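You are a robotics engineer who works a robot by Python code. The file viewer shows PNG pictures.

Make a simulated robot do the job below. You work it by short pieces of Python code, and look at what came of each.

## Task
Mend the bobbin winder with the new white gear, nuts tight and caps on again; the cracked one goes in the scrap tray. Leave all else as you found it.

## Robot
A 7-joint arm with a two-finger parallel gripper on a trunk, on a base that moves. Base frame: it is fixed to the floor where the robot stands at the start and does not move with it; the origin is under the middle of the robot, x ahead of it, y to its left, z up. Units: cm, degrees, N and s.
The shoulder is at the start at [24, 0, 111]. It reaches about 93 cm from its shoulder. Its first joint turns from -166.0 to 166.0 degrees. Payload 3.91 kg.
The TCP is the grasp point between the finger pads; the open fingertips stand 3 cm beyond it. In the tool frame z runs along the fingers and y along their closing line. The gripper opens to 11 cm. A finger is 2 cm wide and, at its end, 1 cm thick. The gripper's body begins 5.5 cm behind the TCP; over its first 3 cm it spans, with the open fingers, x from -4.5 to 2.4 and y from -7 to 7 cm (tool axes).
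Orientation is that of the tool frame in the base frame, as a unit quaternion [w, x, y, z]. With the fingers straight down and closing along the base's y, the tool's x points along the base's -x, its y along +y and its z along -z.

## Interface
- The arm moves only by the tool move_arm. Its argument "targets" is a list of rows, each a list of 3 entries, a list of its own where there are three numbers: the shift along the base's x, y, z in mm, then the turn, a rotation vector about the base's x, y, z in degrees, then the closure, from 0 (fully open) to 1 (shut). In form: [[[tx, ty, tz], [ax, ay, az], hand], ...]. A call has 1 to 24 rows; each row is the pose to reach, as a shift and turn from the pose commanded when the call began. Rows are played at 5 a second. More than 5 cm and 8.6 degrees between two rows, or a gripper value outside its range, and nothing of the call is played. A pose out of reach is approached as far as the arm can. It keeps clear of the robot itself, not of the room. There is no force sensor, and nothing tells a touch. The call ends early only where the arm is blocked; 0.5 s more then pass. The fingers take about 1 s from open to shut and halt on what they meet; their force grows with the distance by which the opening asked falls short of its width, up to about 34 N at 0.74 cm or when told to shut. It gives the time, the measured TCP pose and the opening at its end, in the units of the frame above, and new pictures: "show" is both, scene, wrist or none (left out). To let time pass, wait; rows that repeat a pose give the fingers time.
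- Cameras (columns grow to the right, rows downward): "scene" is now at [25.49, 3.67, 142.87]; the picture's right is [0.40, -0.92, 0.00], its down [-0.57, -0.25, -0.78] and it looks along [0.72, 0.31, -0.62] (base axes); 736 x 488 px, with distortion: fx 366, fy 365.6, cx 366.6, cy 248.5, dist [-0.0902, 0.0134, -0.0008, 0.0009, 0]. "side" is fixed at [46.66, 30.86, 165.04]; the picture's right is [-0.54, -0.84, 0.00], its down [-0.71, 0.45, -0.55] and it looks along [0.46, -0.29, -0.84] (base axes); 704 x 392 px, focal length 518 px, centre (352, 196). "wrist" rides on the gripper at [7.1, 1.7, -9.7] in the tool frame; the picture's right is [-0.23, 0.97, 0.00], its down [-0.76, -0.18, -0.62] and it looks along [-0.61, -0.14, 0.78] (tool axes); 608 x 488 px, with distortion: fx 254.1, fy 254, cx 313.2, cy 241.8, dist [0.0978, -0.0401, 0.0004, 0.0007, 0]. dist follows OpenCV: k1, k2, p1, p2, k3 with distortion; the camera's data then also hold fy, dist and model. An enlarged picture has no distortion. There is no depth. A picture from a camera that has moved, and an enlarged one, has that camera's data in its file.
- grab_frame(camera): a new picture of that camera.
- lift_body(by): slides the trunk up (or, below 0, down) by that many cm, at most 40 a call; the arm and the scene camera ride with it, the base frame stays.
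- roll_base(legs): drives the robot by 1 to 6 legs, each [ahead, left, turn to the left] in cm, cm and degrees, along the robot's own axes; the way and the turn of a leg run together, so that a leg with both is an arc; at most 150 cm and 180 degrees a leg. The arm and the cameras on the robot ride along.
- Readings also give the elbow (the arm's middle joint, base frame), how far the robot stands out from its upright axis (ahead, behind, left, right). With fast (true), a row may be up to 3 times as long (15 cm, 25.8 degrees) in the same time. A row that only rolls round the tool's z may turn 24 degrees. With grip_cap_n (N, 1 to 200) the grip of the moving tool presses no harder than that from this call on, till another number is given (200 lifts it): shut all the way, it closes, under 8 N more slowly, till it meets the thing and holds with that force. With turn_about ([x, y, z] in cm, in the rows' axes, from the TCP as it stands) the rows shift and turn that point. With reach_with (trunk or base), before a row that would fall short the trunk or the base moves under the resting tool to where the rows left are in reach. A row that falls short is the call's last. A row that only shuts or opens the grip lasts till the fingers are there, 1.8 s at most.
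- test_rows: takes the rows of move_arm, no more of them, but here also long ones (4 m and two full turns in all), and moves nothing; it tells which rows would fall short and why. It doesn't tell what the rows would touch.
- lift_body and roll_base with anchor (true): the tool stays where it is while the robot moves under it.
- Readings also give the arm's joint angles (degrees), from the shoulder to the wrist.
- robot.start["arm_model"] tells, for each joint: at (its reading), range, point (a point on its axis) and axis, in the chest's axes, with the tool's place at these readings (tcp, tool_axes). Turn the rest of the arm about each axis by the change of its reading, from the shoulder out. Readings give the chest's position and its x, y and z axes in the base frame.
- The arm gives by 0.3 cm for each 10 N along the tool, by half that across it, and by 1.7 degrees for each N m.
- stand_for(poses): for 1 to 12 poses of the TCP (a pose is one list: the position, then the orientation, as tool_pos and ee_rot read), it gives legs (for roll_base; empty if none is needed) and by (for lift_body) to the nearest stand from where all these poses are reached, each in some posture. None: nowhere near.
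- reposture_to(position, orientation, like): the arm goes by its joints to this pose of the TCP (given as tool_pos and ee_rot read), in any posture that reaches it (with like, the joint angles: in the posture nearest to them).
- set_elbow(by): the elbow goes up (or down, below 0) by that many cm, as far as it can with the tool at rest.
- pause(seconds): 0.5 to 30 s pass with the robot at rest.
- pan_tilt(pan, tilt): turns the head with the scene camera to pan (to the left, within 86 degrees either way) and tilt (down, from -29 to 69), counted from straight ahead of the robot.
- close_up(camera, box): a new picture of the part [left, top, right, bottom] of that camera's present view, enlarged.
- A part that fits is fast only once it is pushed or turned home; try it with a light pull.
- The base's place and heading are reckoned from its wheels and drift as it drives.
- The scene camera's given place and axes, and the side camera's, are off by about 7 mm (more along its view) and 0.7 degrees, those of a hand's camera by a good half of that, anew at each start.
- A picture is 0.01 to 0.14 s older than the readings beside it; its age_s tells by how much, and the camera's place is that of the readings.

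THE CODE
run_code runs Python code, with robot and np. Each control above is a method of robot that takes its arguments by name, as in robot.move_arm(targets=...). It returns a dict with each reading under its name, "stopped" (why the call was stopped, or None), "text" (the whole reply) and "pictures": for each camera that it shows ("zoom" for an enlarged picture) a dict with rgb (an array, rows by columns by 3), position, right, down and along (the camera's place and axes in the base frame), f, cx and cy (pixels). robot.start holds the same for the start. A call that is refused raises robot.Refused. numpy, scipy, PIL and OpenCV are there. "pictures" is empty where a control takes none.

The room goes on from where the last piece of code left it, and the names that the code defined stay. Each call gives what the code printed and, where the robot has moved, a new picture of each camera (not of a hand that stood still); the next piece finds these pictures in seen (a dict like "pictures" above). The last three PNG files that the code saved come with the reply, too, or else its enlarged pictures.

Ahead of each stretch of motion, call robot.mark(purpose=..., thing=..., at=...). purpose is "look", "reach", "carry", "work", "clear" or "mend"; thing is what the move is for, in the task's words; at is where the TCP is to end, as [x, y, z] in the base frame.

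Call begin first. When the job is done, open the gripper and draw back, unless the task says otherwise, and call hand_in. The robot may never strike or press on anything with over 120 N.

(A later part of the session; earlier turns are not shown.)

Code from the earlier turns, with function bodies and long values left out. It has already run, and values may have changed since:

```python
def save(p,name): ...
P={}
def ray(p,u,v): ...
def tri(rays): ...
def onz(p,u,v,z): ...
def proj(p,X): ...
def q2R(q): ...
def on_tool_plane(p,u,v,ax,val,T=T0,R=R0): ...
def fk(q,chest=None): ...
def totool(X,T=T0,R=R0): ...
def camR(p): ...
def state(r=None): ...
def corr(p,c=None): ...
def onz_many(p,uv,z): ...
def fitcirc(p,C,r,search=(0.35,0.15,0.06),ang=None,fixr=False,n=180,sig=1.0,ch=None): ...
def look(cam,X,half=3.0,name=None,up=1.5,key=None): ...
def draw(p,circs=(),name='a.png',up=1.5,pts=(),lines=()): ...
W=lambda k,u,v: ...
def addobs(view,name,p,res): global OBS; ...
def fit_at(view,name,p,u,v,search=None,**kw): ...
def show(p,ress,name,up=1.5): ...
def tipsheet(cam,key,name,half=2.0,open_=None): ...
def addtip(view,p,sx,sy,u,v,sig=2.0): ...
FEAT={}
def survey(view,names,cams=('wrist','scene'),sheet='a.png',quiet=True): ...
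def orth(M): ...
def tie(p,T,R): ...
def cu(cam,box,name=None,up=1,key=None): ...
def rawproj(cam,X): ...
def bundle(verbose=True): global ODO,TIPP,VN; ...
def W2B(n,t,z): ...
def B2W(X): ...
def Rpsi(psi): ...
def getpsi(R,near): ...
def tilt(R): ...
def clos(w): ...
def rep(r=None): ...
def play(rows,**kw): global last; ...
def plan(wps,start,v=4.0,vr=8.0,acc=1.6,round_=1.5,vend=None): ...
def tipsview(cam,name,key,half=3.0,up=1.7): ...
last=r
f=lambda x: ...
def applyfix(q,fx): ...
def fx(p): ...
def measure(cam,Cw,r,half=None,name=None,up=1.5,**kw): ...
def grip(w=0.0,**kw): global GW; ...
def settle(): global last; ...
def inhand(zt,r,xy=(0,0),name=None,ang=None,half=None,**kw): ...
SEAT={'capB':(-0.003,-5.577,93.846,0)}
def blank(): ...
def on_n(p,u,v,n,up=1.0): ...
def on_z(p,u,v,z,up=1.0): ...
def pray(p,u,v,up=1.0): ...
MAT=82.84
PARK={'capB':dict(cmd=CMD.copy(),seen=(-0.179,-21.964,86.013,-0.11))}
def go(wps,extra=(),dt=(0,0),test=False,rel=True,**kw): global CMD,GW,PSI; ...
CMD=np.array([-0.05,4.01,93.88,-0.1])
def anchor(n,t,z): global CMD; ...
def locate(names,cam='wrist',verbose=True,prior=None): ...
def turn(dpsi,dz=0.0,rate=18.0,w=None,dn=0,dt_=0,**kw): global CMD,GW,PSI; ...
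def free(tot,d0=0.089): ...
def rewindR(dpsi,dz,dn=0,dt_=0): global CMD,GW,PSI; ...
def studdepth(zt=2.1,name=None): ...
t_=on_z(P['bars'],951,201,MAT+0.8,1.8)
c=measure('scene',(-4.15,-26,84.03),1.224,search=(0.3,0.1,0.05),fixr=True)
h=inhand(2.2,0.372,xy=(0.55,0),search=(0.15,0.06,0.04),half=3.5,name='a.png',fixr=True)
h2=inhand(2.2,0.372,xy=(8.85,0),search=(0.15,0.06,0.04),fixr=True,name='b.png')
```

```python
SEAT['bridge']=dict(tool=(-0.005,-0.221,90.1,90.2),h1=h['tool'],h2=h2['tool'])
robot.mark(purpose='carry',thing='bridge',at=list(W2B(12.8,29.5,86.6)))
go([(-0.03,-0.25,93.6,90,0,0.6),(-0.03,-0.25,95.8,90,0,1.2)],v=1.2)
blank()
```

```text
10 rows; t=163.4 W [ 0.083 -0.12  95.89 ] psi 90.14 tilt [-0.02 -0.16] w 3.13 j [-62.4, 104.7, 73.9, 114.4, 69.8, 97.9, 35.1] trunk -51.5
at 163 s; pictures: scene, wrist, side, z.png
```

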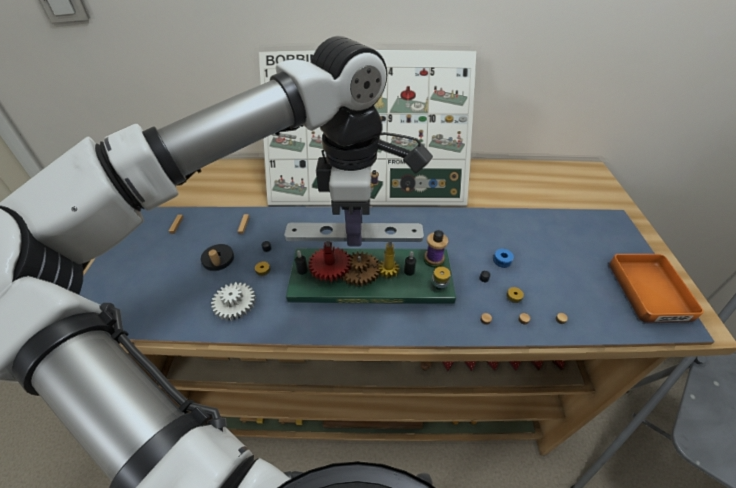

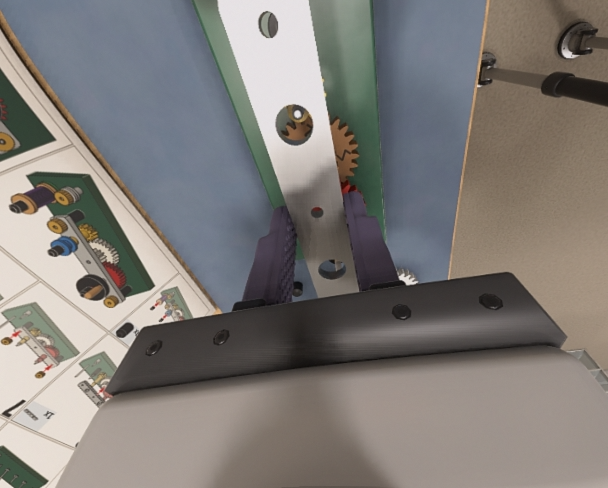

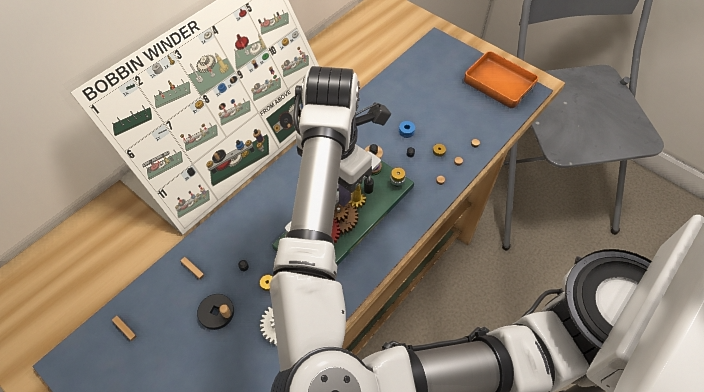

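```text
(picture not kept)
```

```python
locate(['nutT','d1','d2','d3','spool','capC_p','nutL_p'],'scene')
h=inhand(2.2,0.372,xy=(0.55,0),search=(0.15,0.06,0.04),fixr=True)
h2=inhand(2.2,0.372,xy=(8.85,0),search=(0.15,0.06,0.04),fixr=True)
look('scene',W2B(0,0,88),7.5,'a.png',1.8,key='s')
```

```text
locate scene ['nutT', 'd1', 'd2', 'd3', 'spool', 'capC_p', 'nutL_p'] d [-0.009  0.071  0.025] rot [-0.04  -0.005 -0.058] rms 0.46
in hand [0.524 0.001 2.2  ] r 0.377 frac 1.00 rms 0.002
in hand [8.815 0.018 2.2  ] r 0.376 frac 1.00 rms 0.001
at 163 s; pictures: a.png
```

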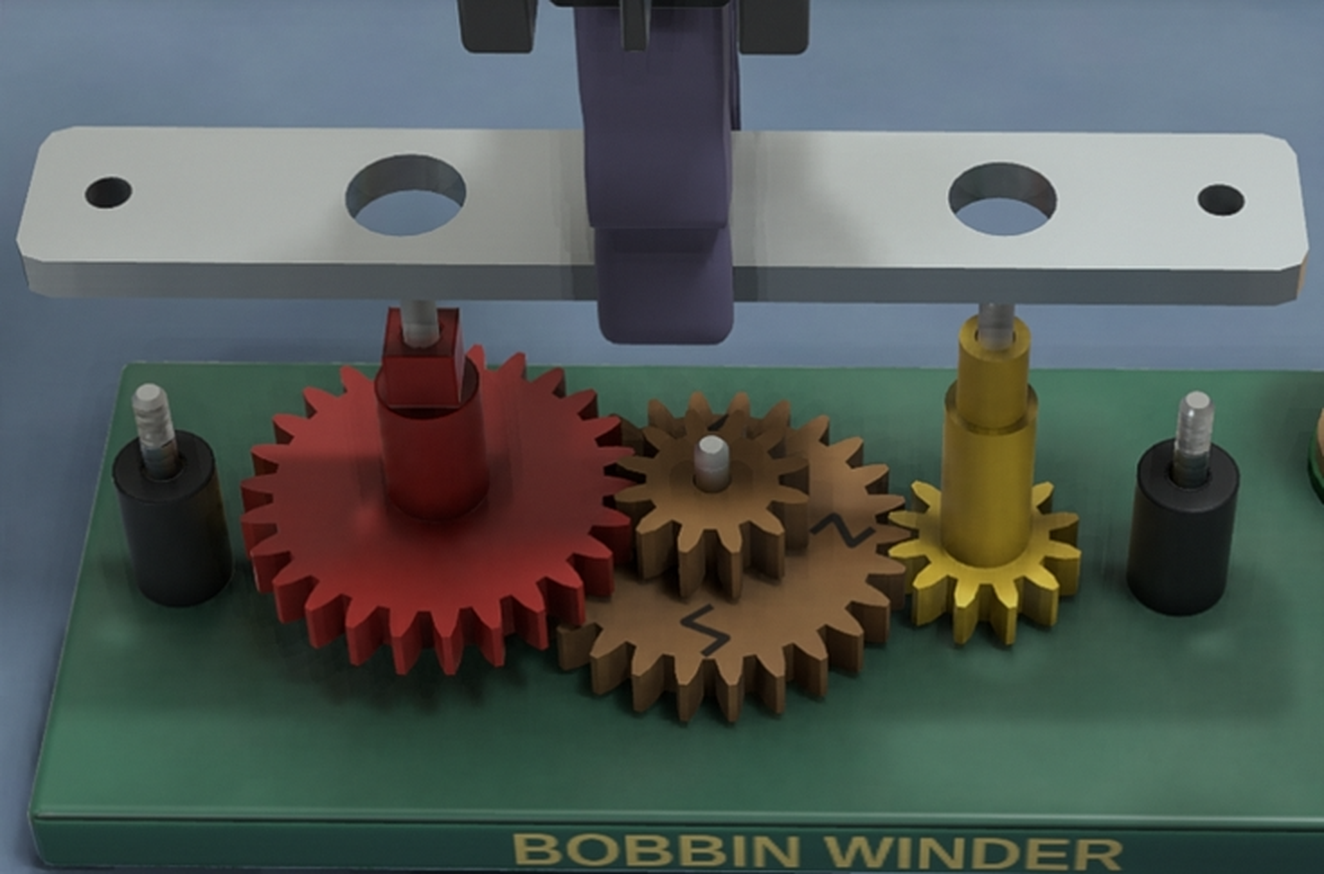

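```python
go([(1.0,1.5,96.2,90,0),(12.8,29.4,93.5,90,0),(12.8,29.4,87.4,90,0),(12.8,29.4,86.62,90,0,0.5)],v=3.6,round_=3.0)
PARK['bridge']=dict(cmd=CMD.copy())
blank()
```

```text
17 rows; t=167.2 W [12.925 29.646 86.86 ] psi 90.14 tilt [-0.02 -0.16] w 3.13 j [-63.7, 96.9, 88.6, 67.6, 84.0, 93.8, 86.4] trunk -51.5
at 167 s; pictures: scene, wrist, side, z.png
```

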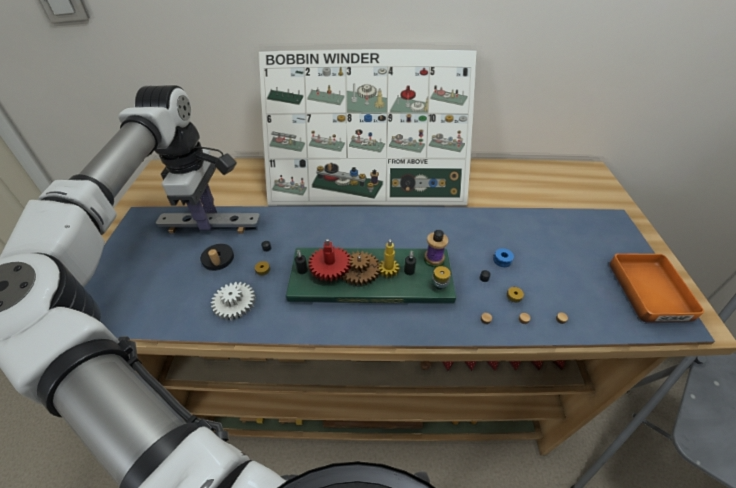

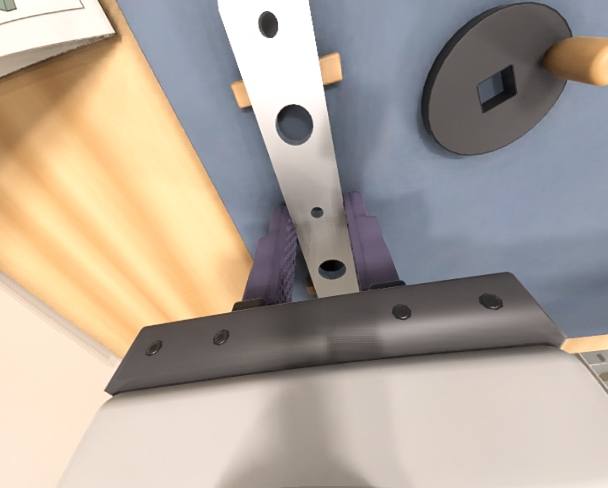

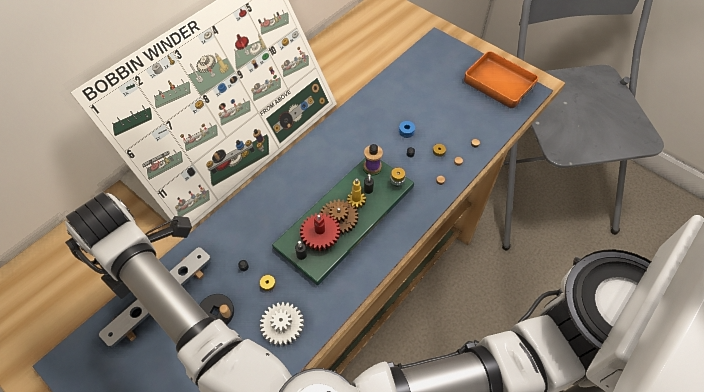

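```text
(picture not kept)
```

```python
locate(['nutT','d1','d2','d3','spool','capC_p','nutL_p','studL','studR'],'scene')
h=inhand(2.2,0.372,xy=(0.55,0),search=(0.15,0.06,0.04),fixr=True)
h2=inhand(2.2,0.372,xy=(8.85,0),search=(0.15,0.06,0.04),fixr=True)
look('scene',W2B(12.8,27,84),6,'b.png',1.2,key='s')
look('side',W2B(0,0,87),5,'a.png',1.8,key='gt_side')
look('scene',W2B(0,0,87),5,None,key='gt_scene'); P['gt_scene']=fx(P['gt_scene'])
```

```text
locate scene ['nutT', 'd1', 'd2', 'd3', 'spool', 'capC_p', 'nutL_p', 'studL', 'studR'] d [-0.007  0.091  0.007] rot [-0.066 -0.015 -0.059] rms 0.50
in hand [0.528 0.003 2.2  ] r 0.376 frac 1.00 rms 0.002
in hand [8.817 0.018 2.2  ] r 0.375 frac 1.00 rms 0.001
at 167 s; pictures: b.png, a.png
```

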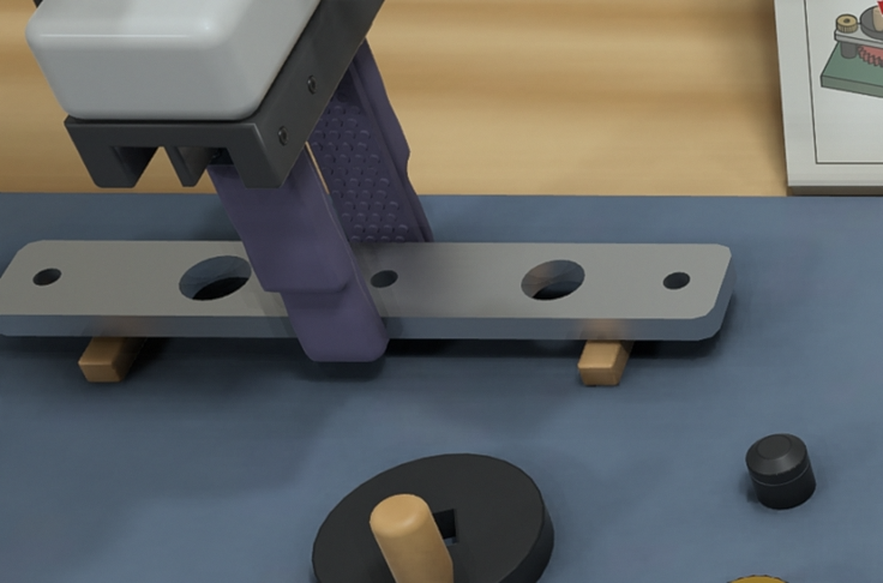

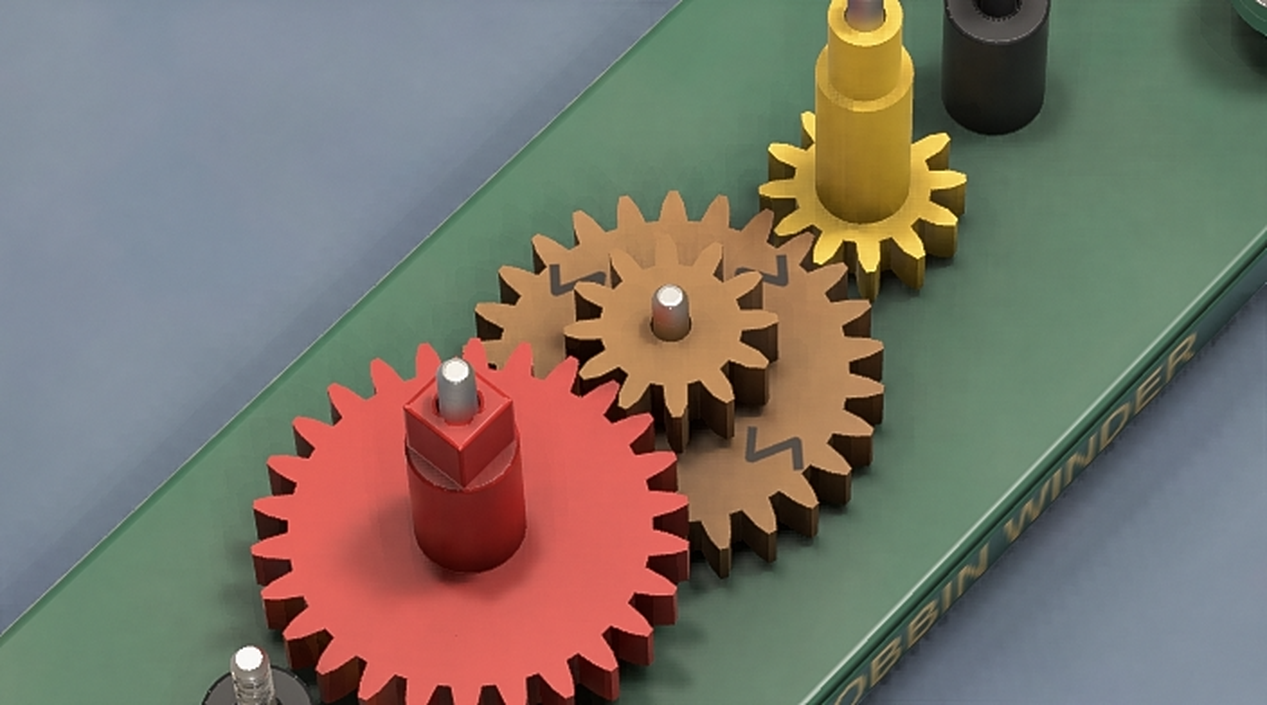

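```python
robot.mark(purpose='clear',thing='bridge',at=list(W2B(12.8,29.4,89)))
grip(4.2)
robot.mark(purpose='reach',thing='red gear',at=list(W2B(0,4,90.4)))
go([(12.8,29.4,89,90,4.2),(12,27.5,96.8,90,3.8),(-0.02,4.0,97.2,90,2.9),(-0.02,4.0,93.4,90,2.9)],v=3.8,round_=2.2)
blank()
```

```text
t=167.9 W [12.93  29.665 86.85 ] psi 90.14 tilt [-0.02 -0.16] w 4.2 j [-63.7, 96.9, 88.7, 67.6, 84.0, 93.8, 86.4] trunk -51.5 
16 rows; t=171.4 W [-0.004  4.015 93.43 ] psi 90.14 tilt [0.28 0.21] w 2.97 j [-68.5, 106.3, 78.4, 115.3, 70.6, 93.1, 41.6] trunk -51.5
at 171 s; pictures: scene, wrist, side, z.png
```

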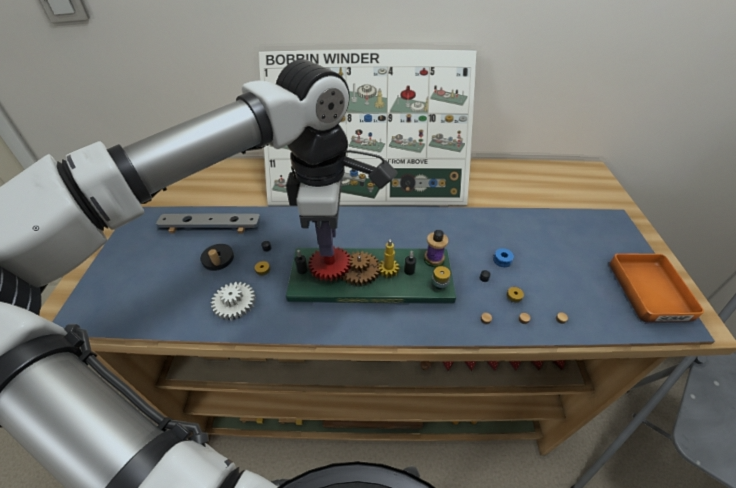

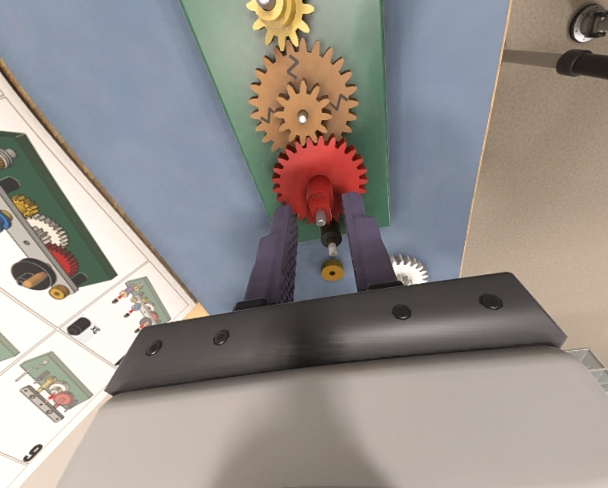

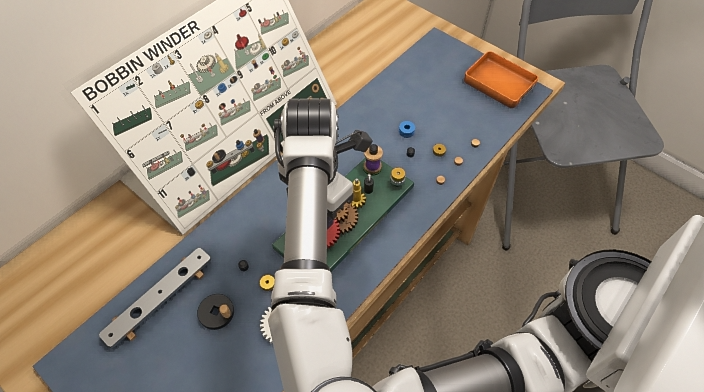

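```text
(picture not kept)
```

```python
locate(['nutT','d1','d2','d3','spool','capC_p','nutL_p','studL','studR'],'scene')
locate(['studR','studL','nutT','spool'])
a=measure('wrist',(-.02,4.0,91.6),0.17,search=(0.1,0.03),name='b.png',up=1)
b=measure('wrist',(-.02,-0.79,87.75),0.17,search=(0.1,0.03))
look('wrist',W2B(0,0.8,86.5),5,'a.png',1.8,key='gt_w'); P['gt_w']=fx(P['gt_w'])
q=P['gt_scene']; draw(q,[(W2B(-.02,4,86.75),3.5),(W2B(-.02,-.79,85.5),3.5),(W2B(-.02,-.79,86.9),1.75),(W2B(-.03,-5.58,85.5),1.75)],'c.png',1.8,pts=[W2B(-.02,-.79,87.75),W2B(-.02,4,91.6),W2B(-.03,-5.58,91.6)]);
```

```text
locate scene ['nutT', 'd1', 'd2', 'd3', 'spool', 'capC_p', 'nutL_p', 'studL', 'studR'] d [-0.012  0.075  0.025] rot [-0.053 -0.002 -0.055] rms 0.46
locate wrist ['studL'] d [ 0.074 -0.046 -0.029] rot [-0.006 -0.009 -0.008] rms 0.07
   tool seen at [ 0.07   3.969 93.401] psi 90.08 tilt [0.25 0.19] | cmd [-0.02  4.   93.4  90.  ]
wrist circle [-0.034  4.003 91.6  ] r 0.181 frac 0.92 rms 0.012 in tool [-0.028  0.112  1.8  ]
wrist circle [-0.034 -0.78  87.75 ] r 0.172 frac 0.93 rms 0.010 in tool [4.768 0.135 5.635]
at 171 s; pictures: b.png, a.png, c.png
```

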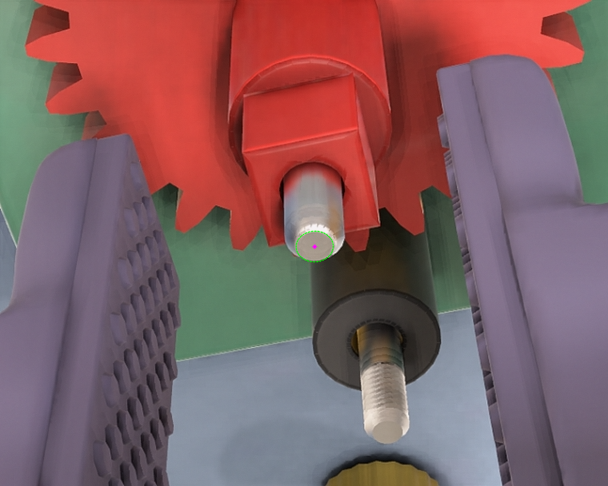

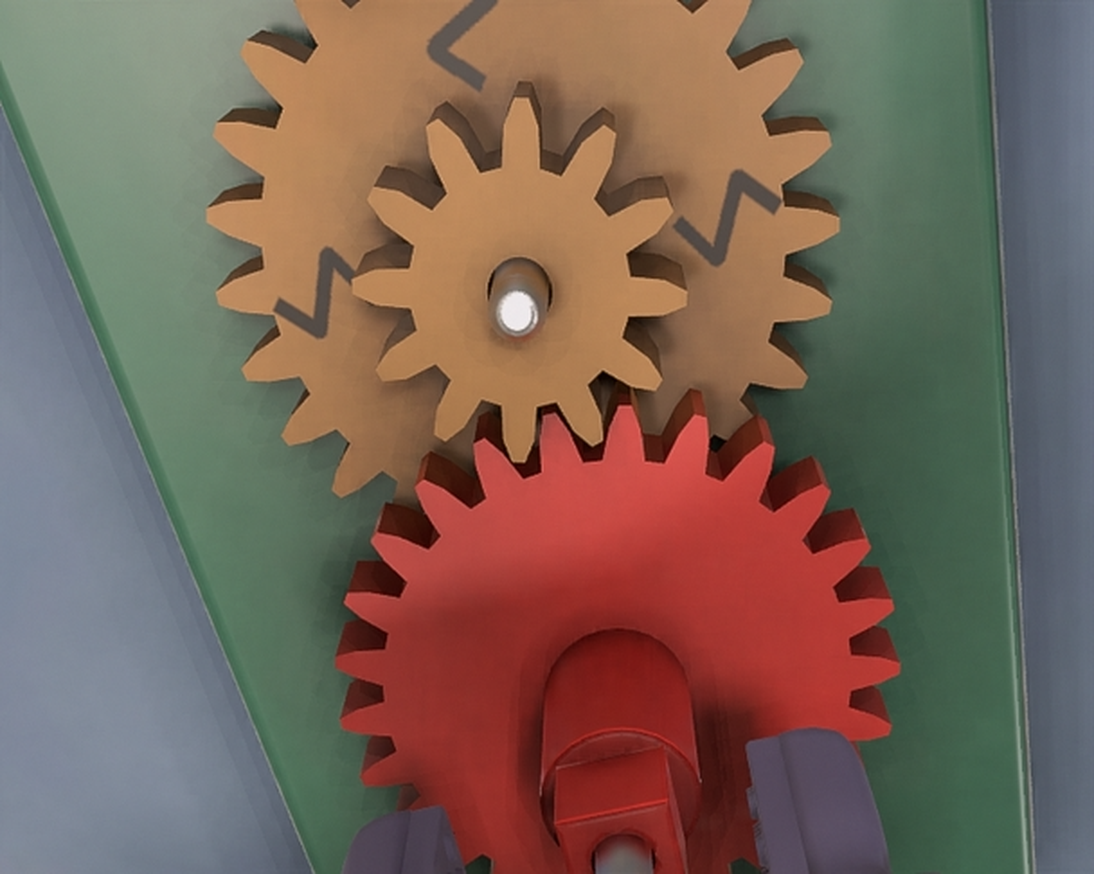

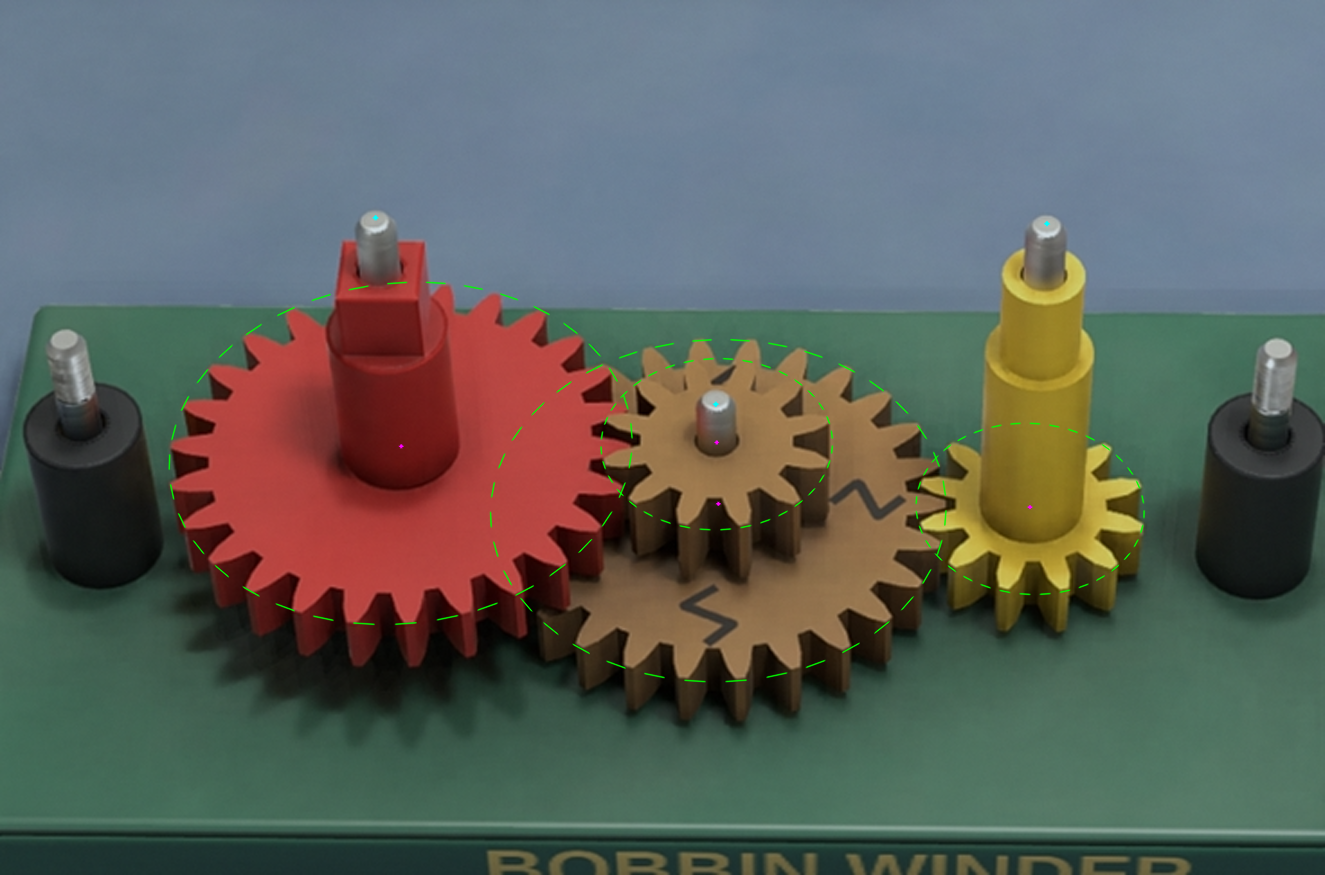

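```python
FEAT['pinC']=np.r_[W2B(-0.025,4.003,91.6),0.178]; FEAT['pinM']=np.r_[W2B(-0.022,-0.79,87.8),0.175]; FEAT['pinB']=np.r_[W2B(-0.03,-5.58,91.6),0.178]
anchor(0.04,3.98,93.4)
go([(-0.03,4.0,90.4,90,2.6)],v=1.5)
grip(0)
locate(['studL','pinC','pinM','pinB'])
look('wrist',W2B(0,3.0,87.5),4,'a.png',1.5,key='rg0'); P['rg0']=fx(P['rg0'])
```

```text
4 rows; t=172.6 W [ 0.08   4.157 90.44 ] psi 90.14 tilt [0.28 0.21] w 2.67 j [-68.6, 104.3, 81.6, 117.0, 73.8, 90.9, 41.0] trunk -51.5 
t=173.4 W [ 0.029  4.162 90.45 ] psi 90.14 tilt [0.11 0.23] w 1.69 j [-68.6, 104.3, 81.6, 117.0, 73.7, 90.9, 41.0] trunk -51.5 
   drop studL 2.3
locate wrist ['pinC', 'pinM'] d [ 0.002 -0.087 -0.062] rot [-0.001  0.    -0.   ] rms 0.74
   tool seen at [ 0.031  4.075 90.388] psi 90.09 tilt [0.09 0.21] | cmd [-0.03  4.   90.4  90.  ]
at 173 s; pictures: scene, wrist, side, a.png
```

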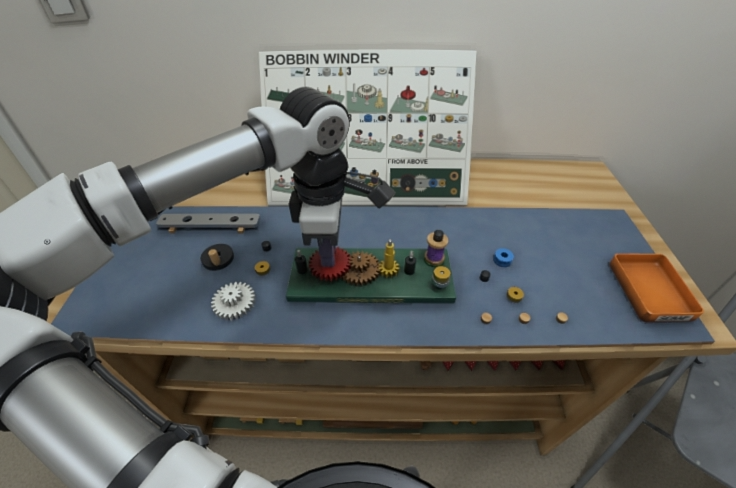

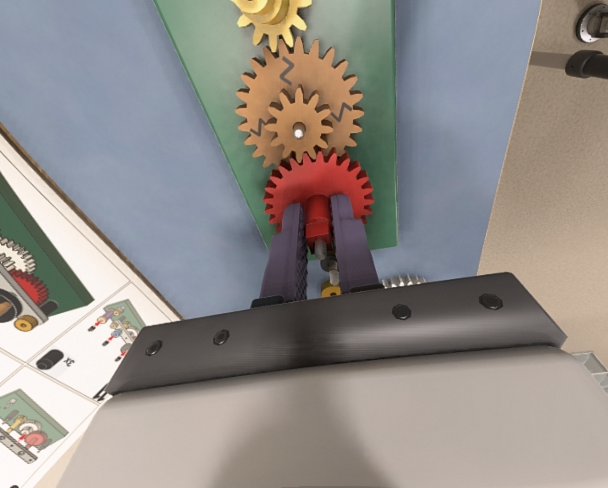

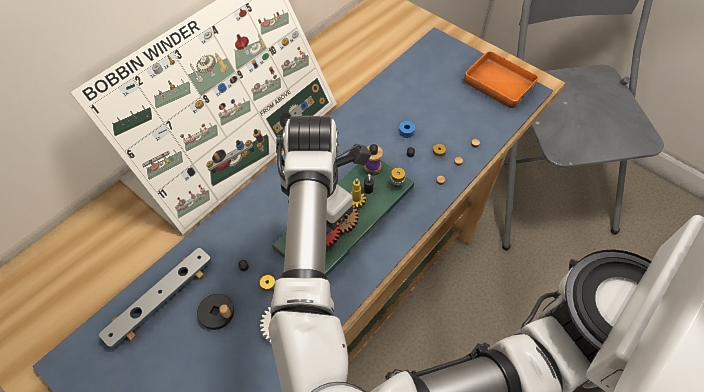

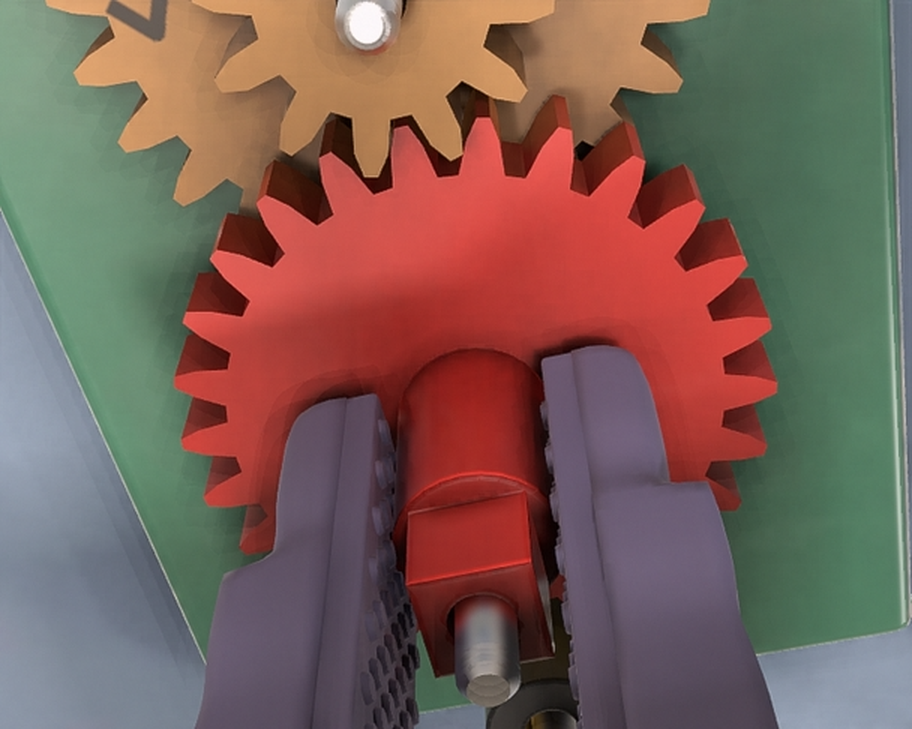

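```python
SEAT['red']=(0.031,4.075,90.388,90)
robot.mark(purpose='carry',thing='red gear',at=list(W2B(10.5,4,87.5)))
go([(-0.04,4.0,92.0,90,0,0.6),(-0.05,4.0,96.6,90,0,1.0),(-0.05,4.0,98.0,90,0),(10.5,4,97.5,90,0),(10.5,4,88.3,90,0),(10.5,4,87.5,90,0,0.5)],v=3.0,round_=1.4)
PARK['red']=dict(cmd=CMD.copy())
blank()
```

```text
20 rows; t=177.9 W [10.371  4.211 87.62 ] psi 90.14 tilt [0.28 0.21] w 1.69 j [-55.3, 101.5, 88.6, 96.4, 78.7, 90.1, 49.3] trunk -51.5
at 178 s; pictures: scene, wrist, side, z.png
```

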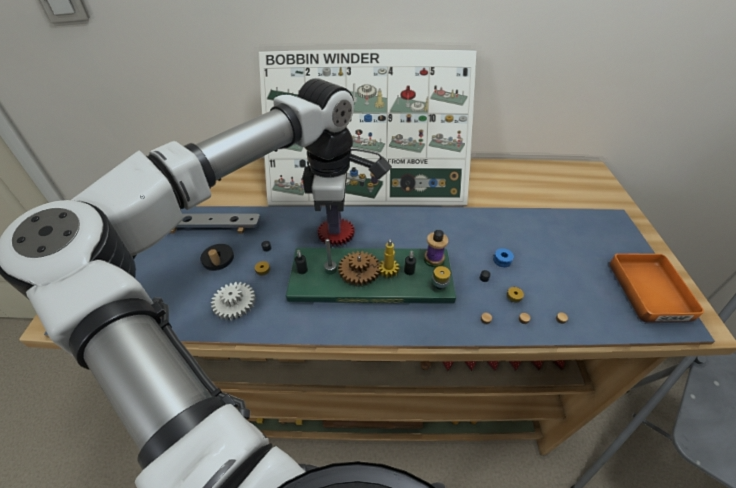

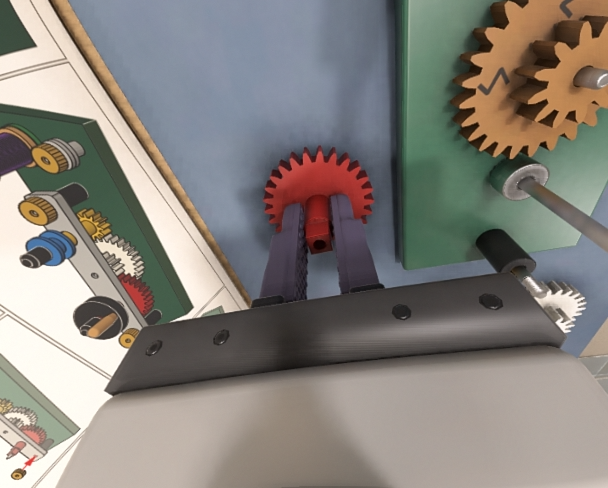

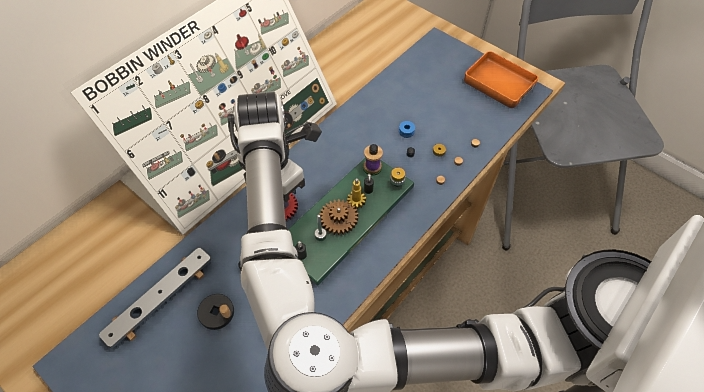

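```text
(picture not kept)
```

```python
locate(['nutT','d1','d2','d3','spool','capC_p','nutL_p','studL','studR'],'scene')
look('scene',W2B(4,1.5,85.5),6,'a.png',1.7,key='s'); P['s']=fx(P['s'])
h=inhand(-0.05,0.35,search=(0.15,0.06,0.04),name='b.png',half=2)
```

```text
locate scene ['nutT', 'd1', 'd2', 'd3', 'spool', 'capC_p', 'nutL_p', 'studL', 'studR'] d [-0.006  0.084  0.02 ] rot [-0.061 -0.002 -0.059] rms 0.48
in hand [-0.068 -0.017 -0.05 ] r 0.341 frac 0.98 rms 0.004
at 178 s; pictures: a.png, b.png
```

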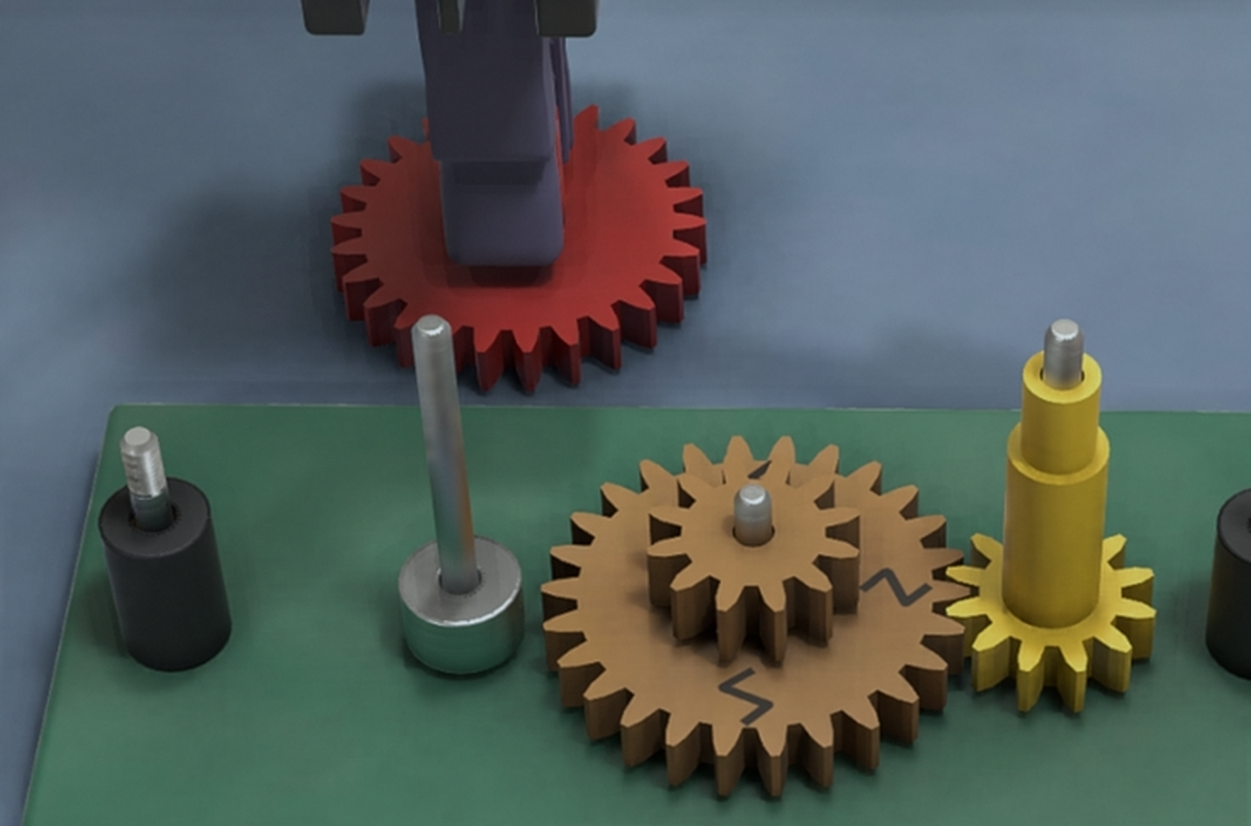

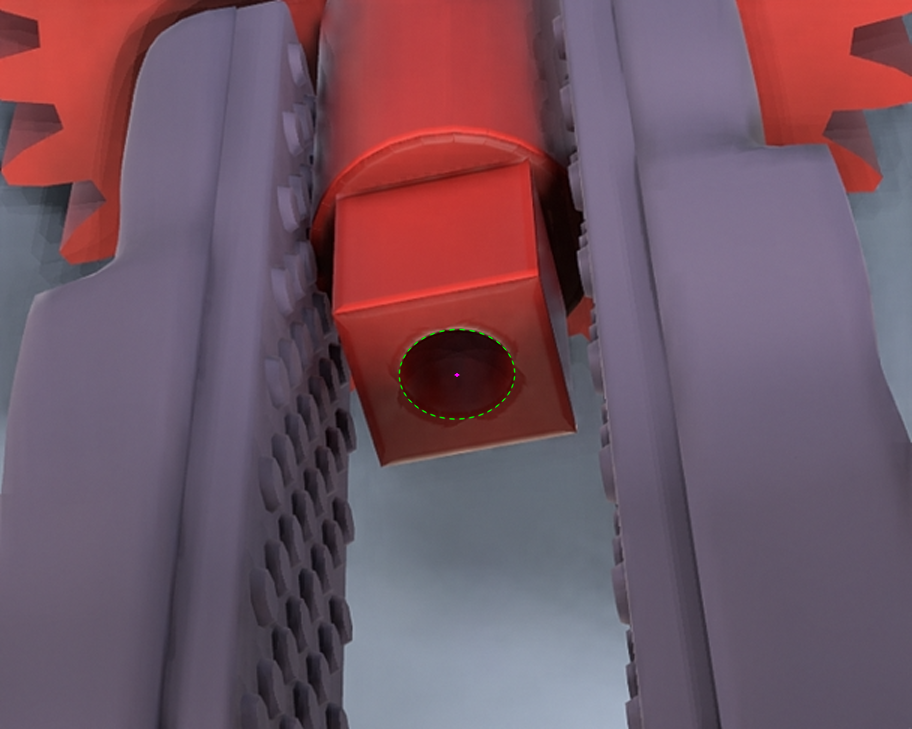

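```python
robot.mark(purpose='clear',thing='red gear',at=list(W2B(10.5,4,92)))
grip(2.9)
robot.mark(purpose='reach',thing='cracked gear',at=list(W2B(0,-0.79,88.7)))
go([(10.5,4,91.5,90,2.9),(10,3.6,96.3,90,3.3),(-0.04,-0.82,96.3,90,4.4),(-0.04,-0.82,91.3,90,4.4)],v=3.3,round_=2.2)
blank()
```

```text
t=178.6 W [10.373  4.22  87.6  ] psi 90.14 tilt [0.28 0.21] w 2.88 j [-55.3, 101.4, 88.6, 96.4, 78.8, 90.1, 49.3] trunk -51.5 
12 rows; t=181.4 W [-0.014 -0.655 91.25 ] psi 90.14 tilt [-0.11 -0.23] w 4.38 j [-62.9, 105.7, 81.1, 117.2, 71.7, 90.4, 35.0] trunk -51.5
at 181 s; pictures: scene, wrist, side, z.png
```

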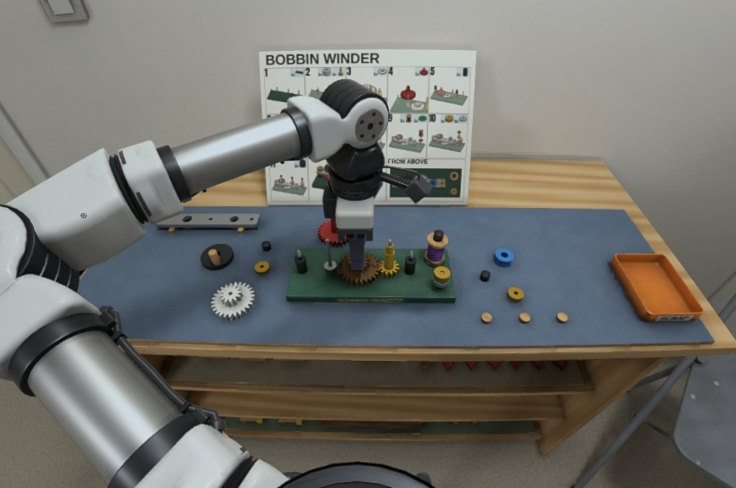

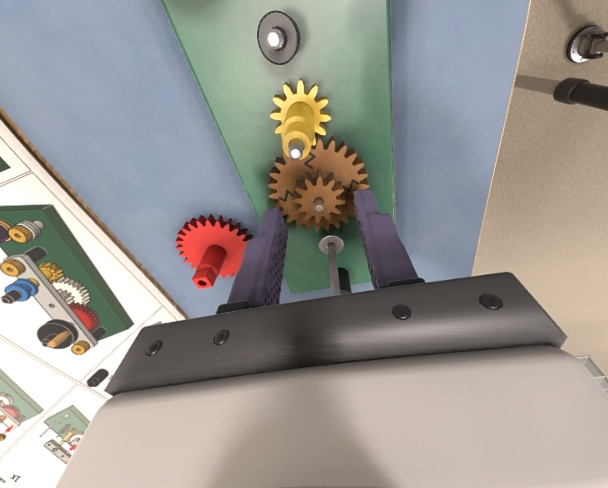

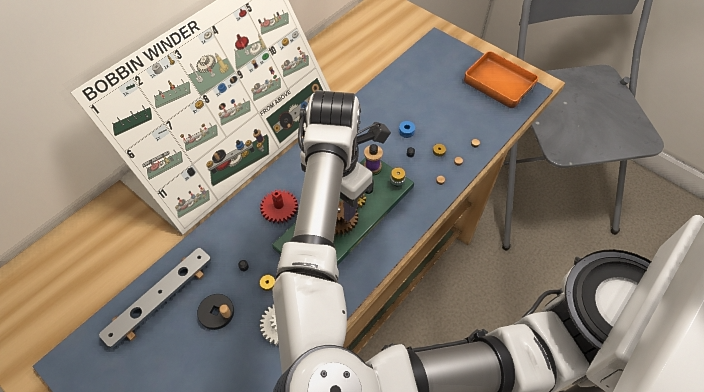

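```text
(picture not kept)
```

```python
locate(['nutT','d1','d2','d3','spool','capC_p','nutL_p','studL','studR'],'scene')
locate(['studR','pinC','pinM','pinB'])
look('scene',W2B(-3,-49,84),8,'a.png',1.2,key='tr_s'); P['tr_s']=fx(P['tr_s'])
look('side',W2B(-3,-49,84),8,'b.png',1.3,key='tr_d')
look('wrist',W2B(0,-1.5,86),4.5,'c.png',1.5,key='t')
```

```text
locate scene ['nutT', 'd1', 'd2', 'd3', 'spool', 'capC_p', 'nutL_p', 'studL', 'studR'] d [-0.022  0.063  0.018] rot [-0.039 -0.018 -0.046] rms 0.38
   drop pinM 9.7
locate wrist ['studR', 'pinC', 'pinB'] d [ 0.113 -0.031  0.058] rot [ 0.046 -0.014 -0.553] rms 0.86
   tool seen at [ 0.099 -0.686 91.308] psi 89.55 tilt [-0.12 -0.23] | cmd [-0.04 -0.82 91.3  90.  ]
at 181 s; pictures: a.png, b.png, c.png
```

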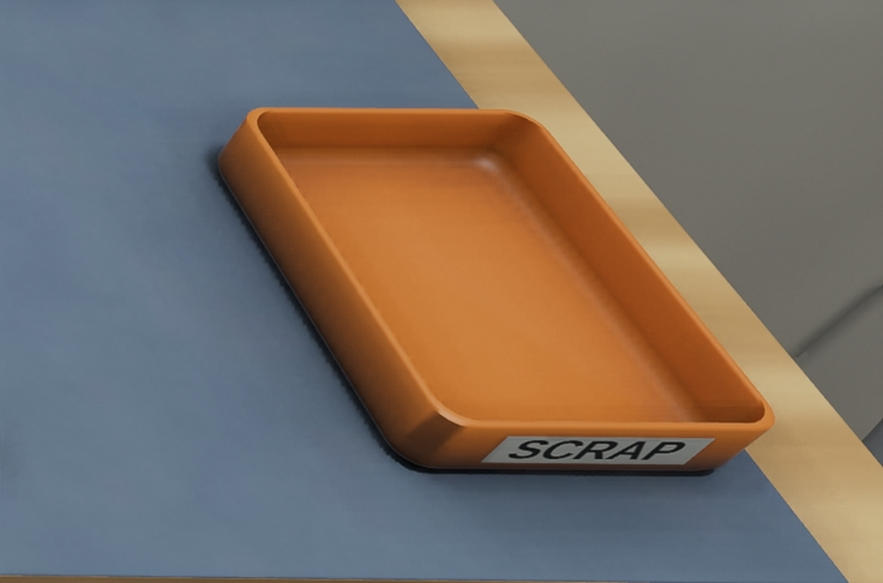

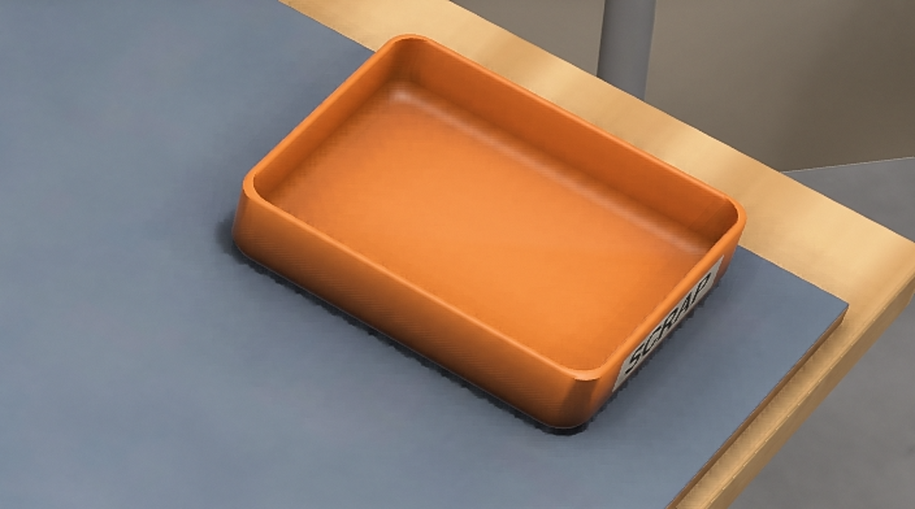

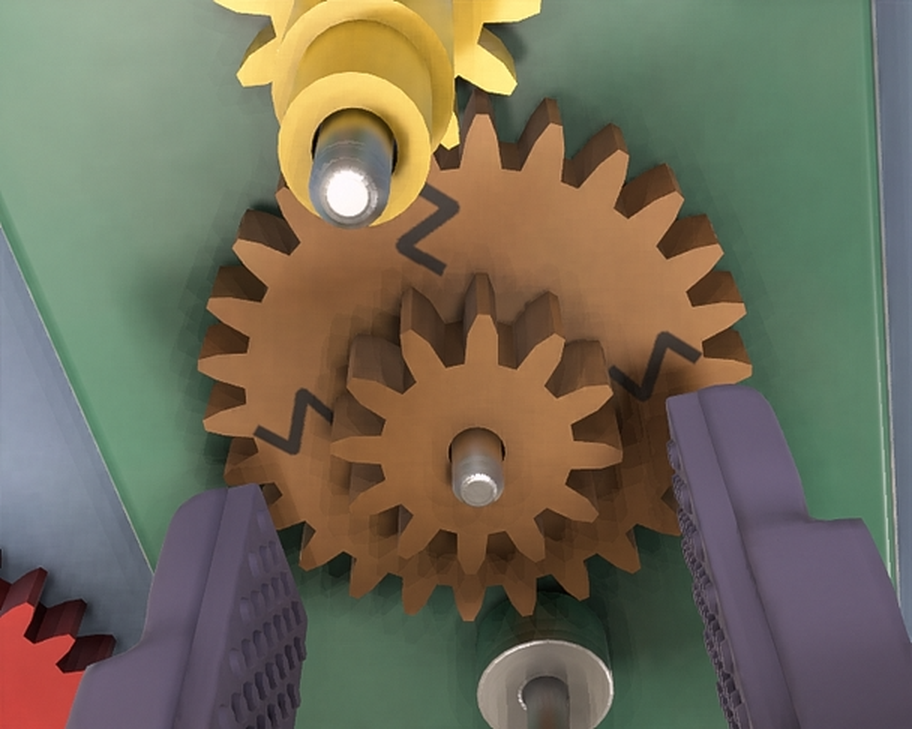

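```python
def hidden(X,r=0.2):
    T,R=state(); p=dict(robot.grab_frame(camera='wrist')['pictures']['wrist']); p['cam']='wrist'; q=corr(tie(p,T,R))
    o=R.T@(q['position']-T); e=R.T@(np.array(X)-T); s=np.linspace(0,1,400)[:,None]; L=o+(e-o)*s; g=last['grip_width']/2; m=min(r,0.3)*s[:,0]
    body=(L[:,0]<2.4+m)&(L[:,0]>-4.5)&(np.abs(L[:,1])<7)&(L[:,2]<-5.5+m)
    fing=(np.abs(L[:,0])<1.05+m)&(np.abs(L[:,1])>g-m)&(np.abs(L[:,1])<g+1.3+m)&(L[:,2]<3+m)
    return bool((body|fing).any())
_locate=locate
def locate(names,cam='wrist',**kw):
    if cam=='wrist': names=[n for n in names if not hidden(FEAT[n][:3],FEAT[n][3])]
    return _locate(names,cam,**kw)
locate(['studR','pinC','pinM','pinB'])
print('pinM by eye',on_z(P['t'],480,490,87.8,1.5),'pinB',on_z(P['t'],349,193,91.6,1.5))
for z in (85,85.5,86):
    a=np.mean([on_z(P['tr_s'],u,v,z,1.2) for u,v in [(252,110),(525,114),(771,419),(447,418)]],0)
    cs=np.array([on_z(P['tr_d'],u,v,z,1.3) for u,v in [(245,186),(408,35),(745,215),(585,380)]])
    print(z,a,cs.mean(0))
print(cs)
```

```text
drop pinB 2.6
locate wrist ['studR', 'pinM'] d [ 0.07  -0.033 -0.163] rot [ 0.001 -0.012 -0.041] rms 0.26
   tool seen at [ 0.056 -0.688 91.087] psi 90.06 tilt [-0.14 -0.27] | cmd [-0.04 -0.82 91.3  90.  ]
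pinM by eye [-0.03  -0.834 87.8  ] pinB [-0.055 -5.66  91.6  ]
85 [ -2.616 -50.884  85.   ] [ -2.944 -50.752  85.   ]
85.5 [ -3.024 -50.357  85.5  ] [ -3.13 -50.22  85.5 ]
86 [ -3.432 -49.829  86.   ] [ -3.317 -49.688  86.   ]
[[  2.867 -45.151  86.   ]
 [  2.781 -54.343  86.   ]
 [ -9.513 -54.271  86.   ]
 [ -9.405 -44.986  86.   ]]
at 181 s; pictures: 1117_zoom.png, 1119_zoom.png, 1121_zoom.png
```

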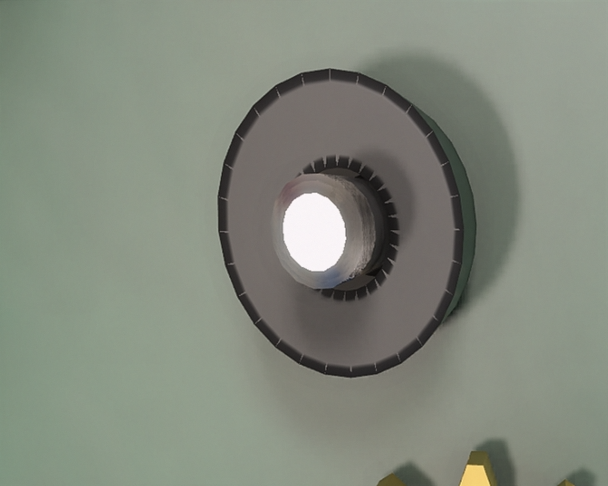

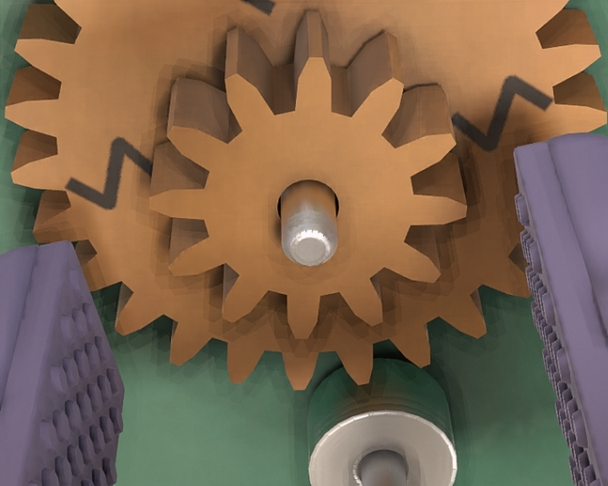

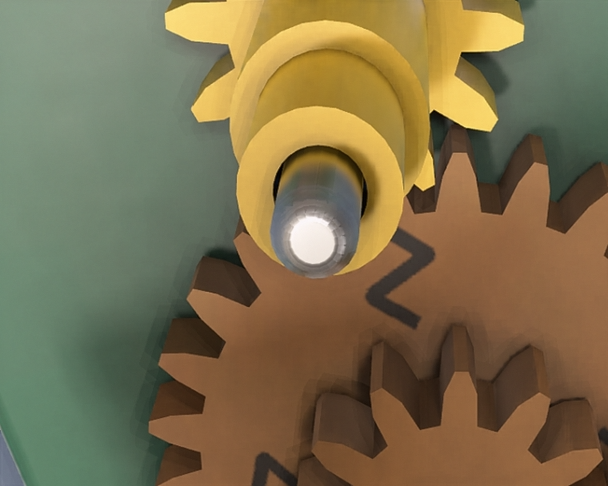

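```python
anchor(0.03,-0.72,91.22)
go([(-0.03,-0.79,88.72,90,4.2)],v=1.3)
grip(0)
locate(['studR','pinM','pinB'])
look('wrist',W2B(0,-1.5,86),4.5,'c.png',1.5,key='bg0'); P['bg0']=fx(P['bg0'])
```

```text
3 rows; t=182.9 W [-0.046 -0.552 88.92 ] psi 90.14 tilt [-0.28 -0.21] w 4.28 j [-62.8, 104.2, 83.7, 118.4, 74.3, 88.6, 34.4] trunk -51.5 
t=184.1 W [-0.046 -0.552 88.92 ] psi 90.14 tilt [-0.28 -0.21] w 3.28 j [-62.8, 104.2, 83.7, 118.4, 74.3, 88.6, 34.4] trunk -51.5 
locate wrist ['studR', 'pinM', 'pinB'] d [ 0.031 -0.169  0.207] rot [ 1.025 -0.004 -0.128] rms 0.81
   tool seen at [-0.014 -0.721 89.127] psi 89.93 tilt [0.06 0.8 ] | cmd [-0.03 -0.79 88.72 90.  ]
at 184 s; pictures: scene, wrist, side, c.png
```

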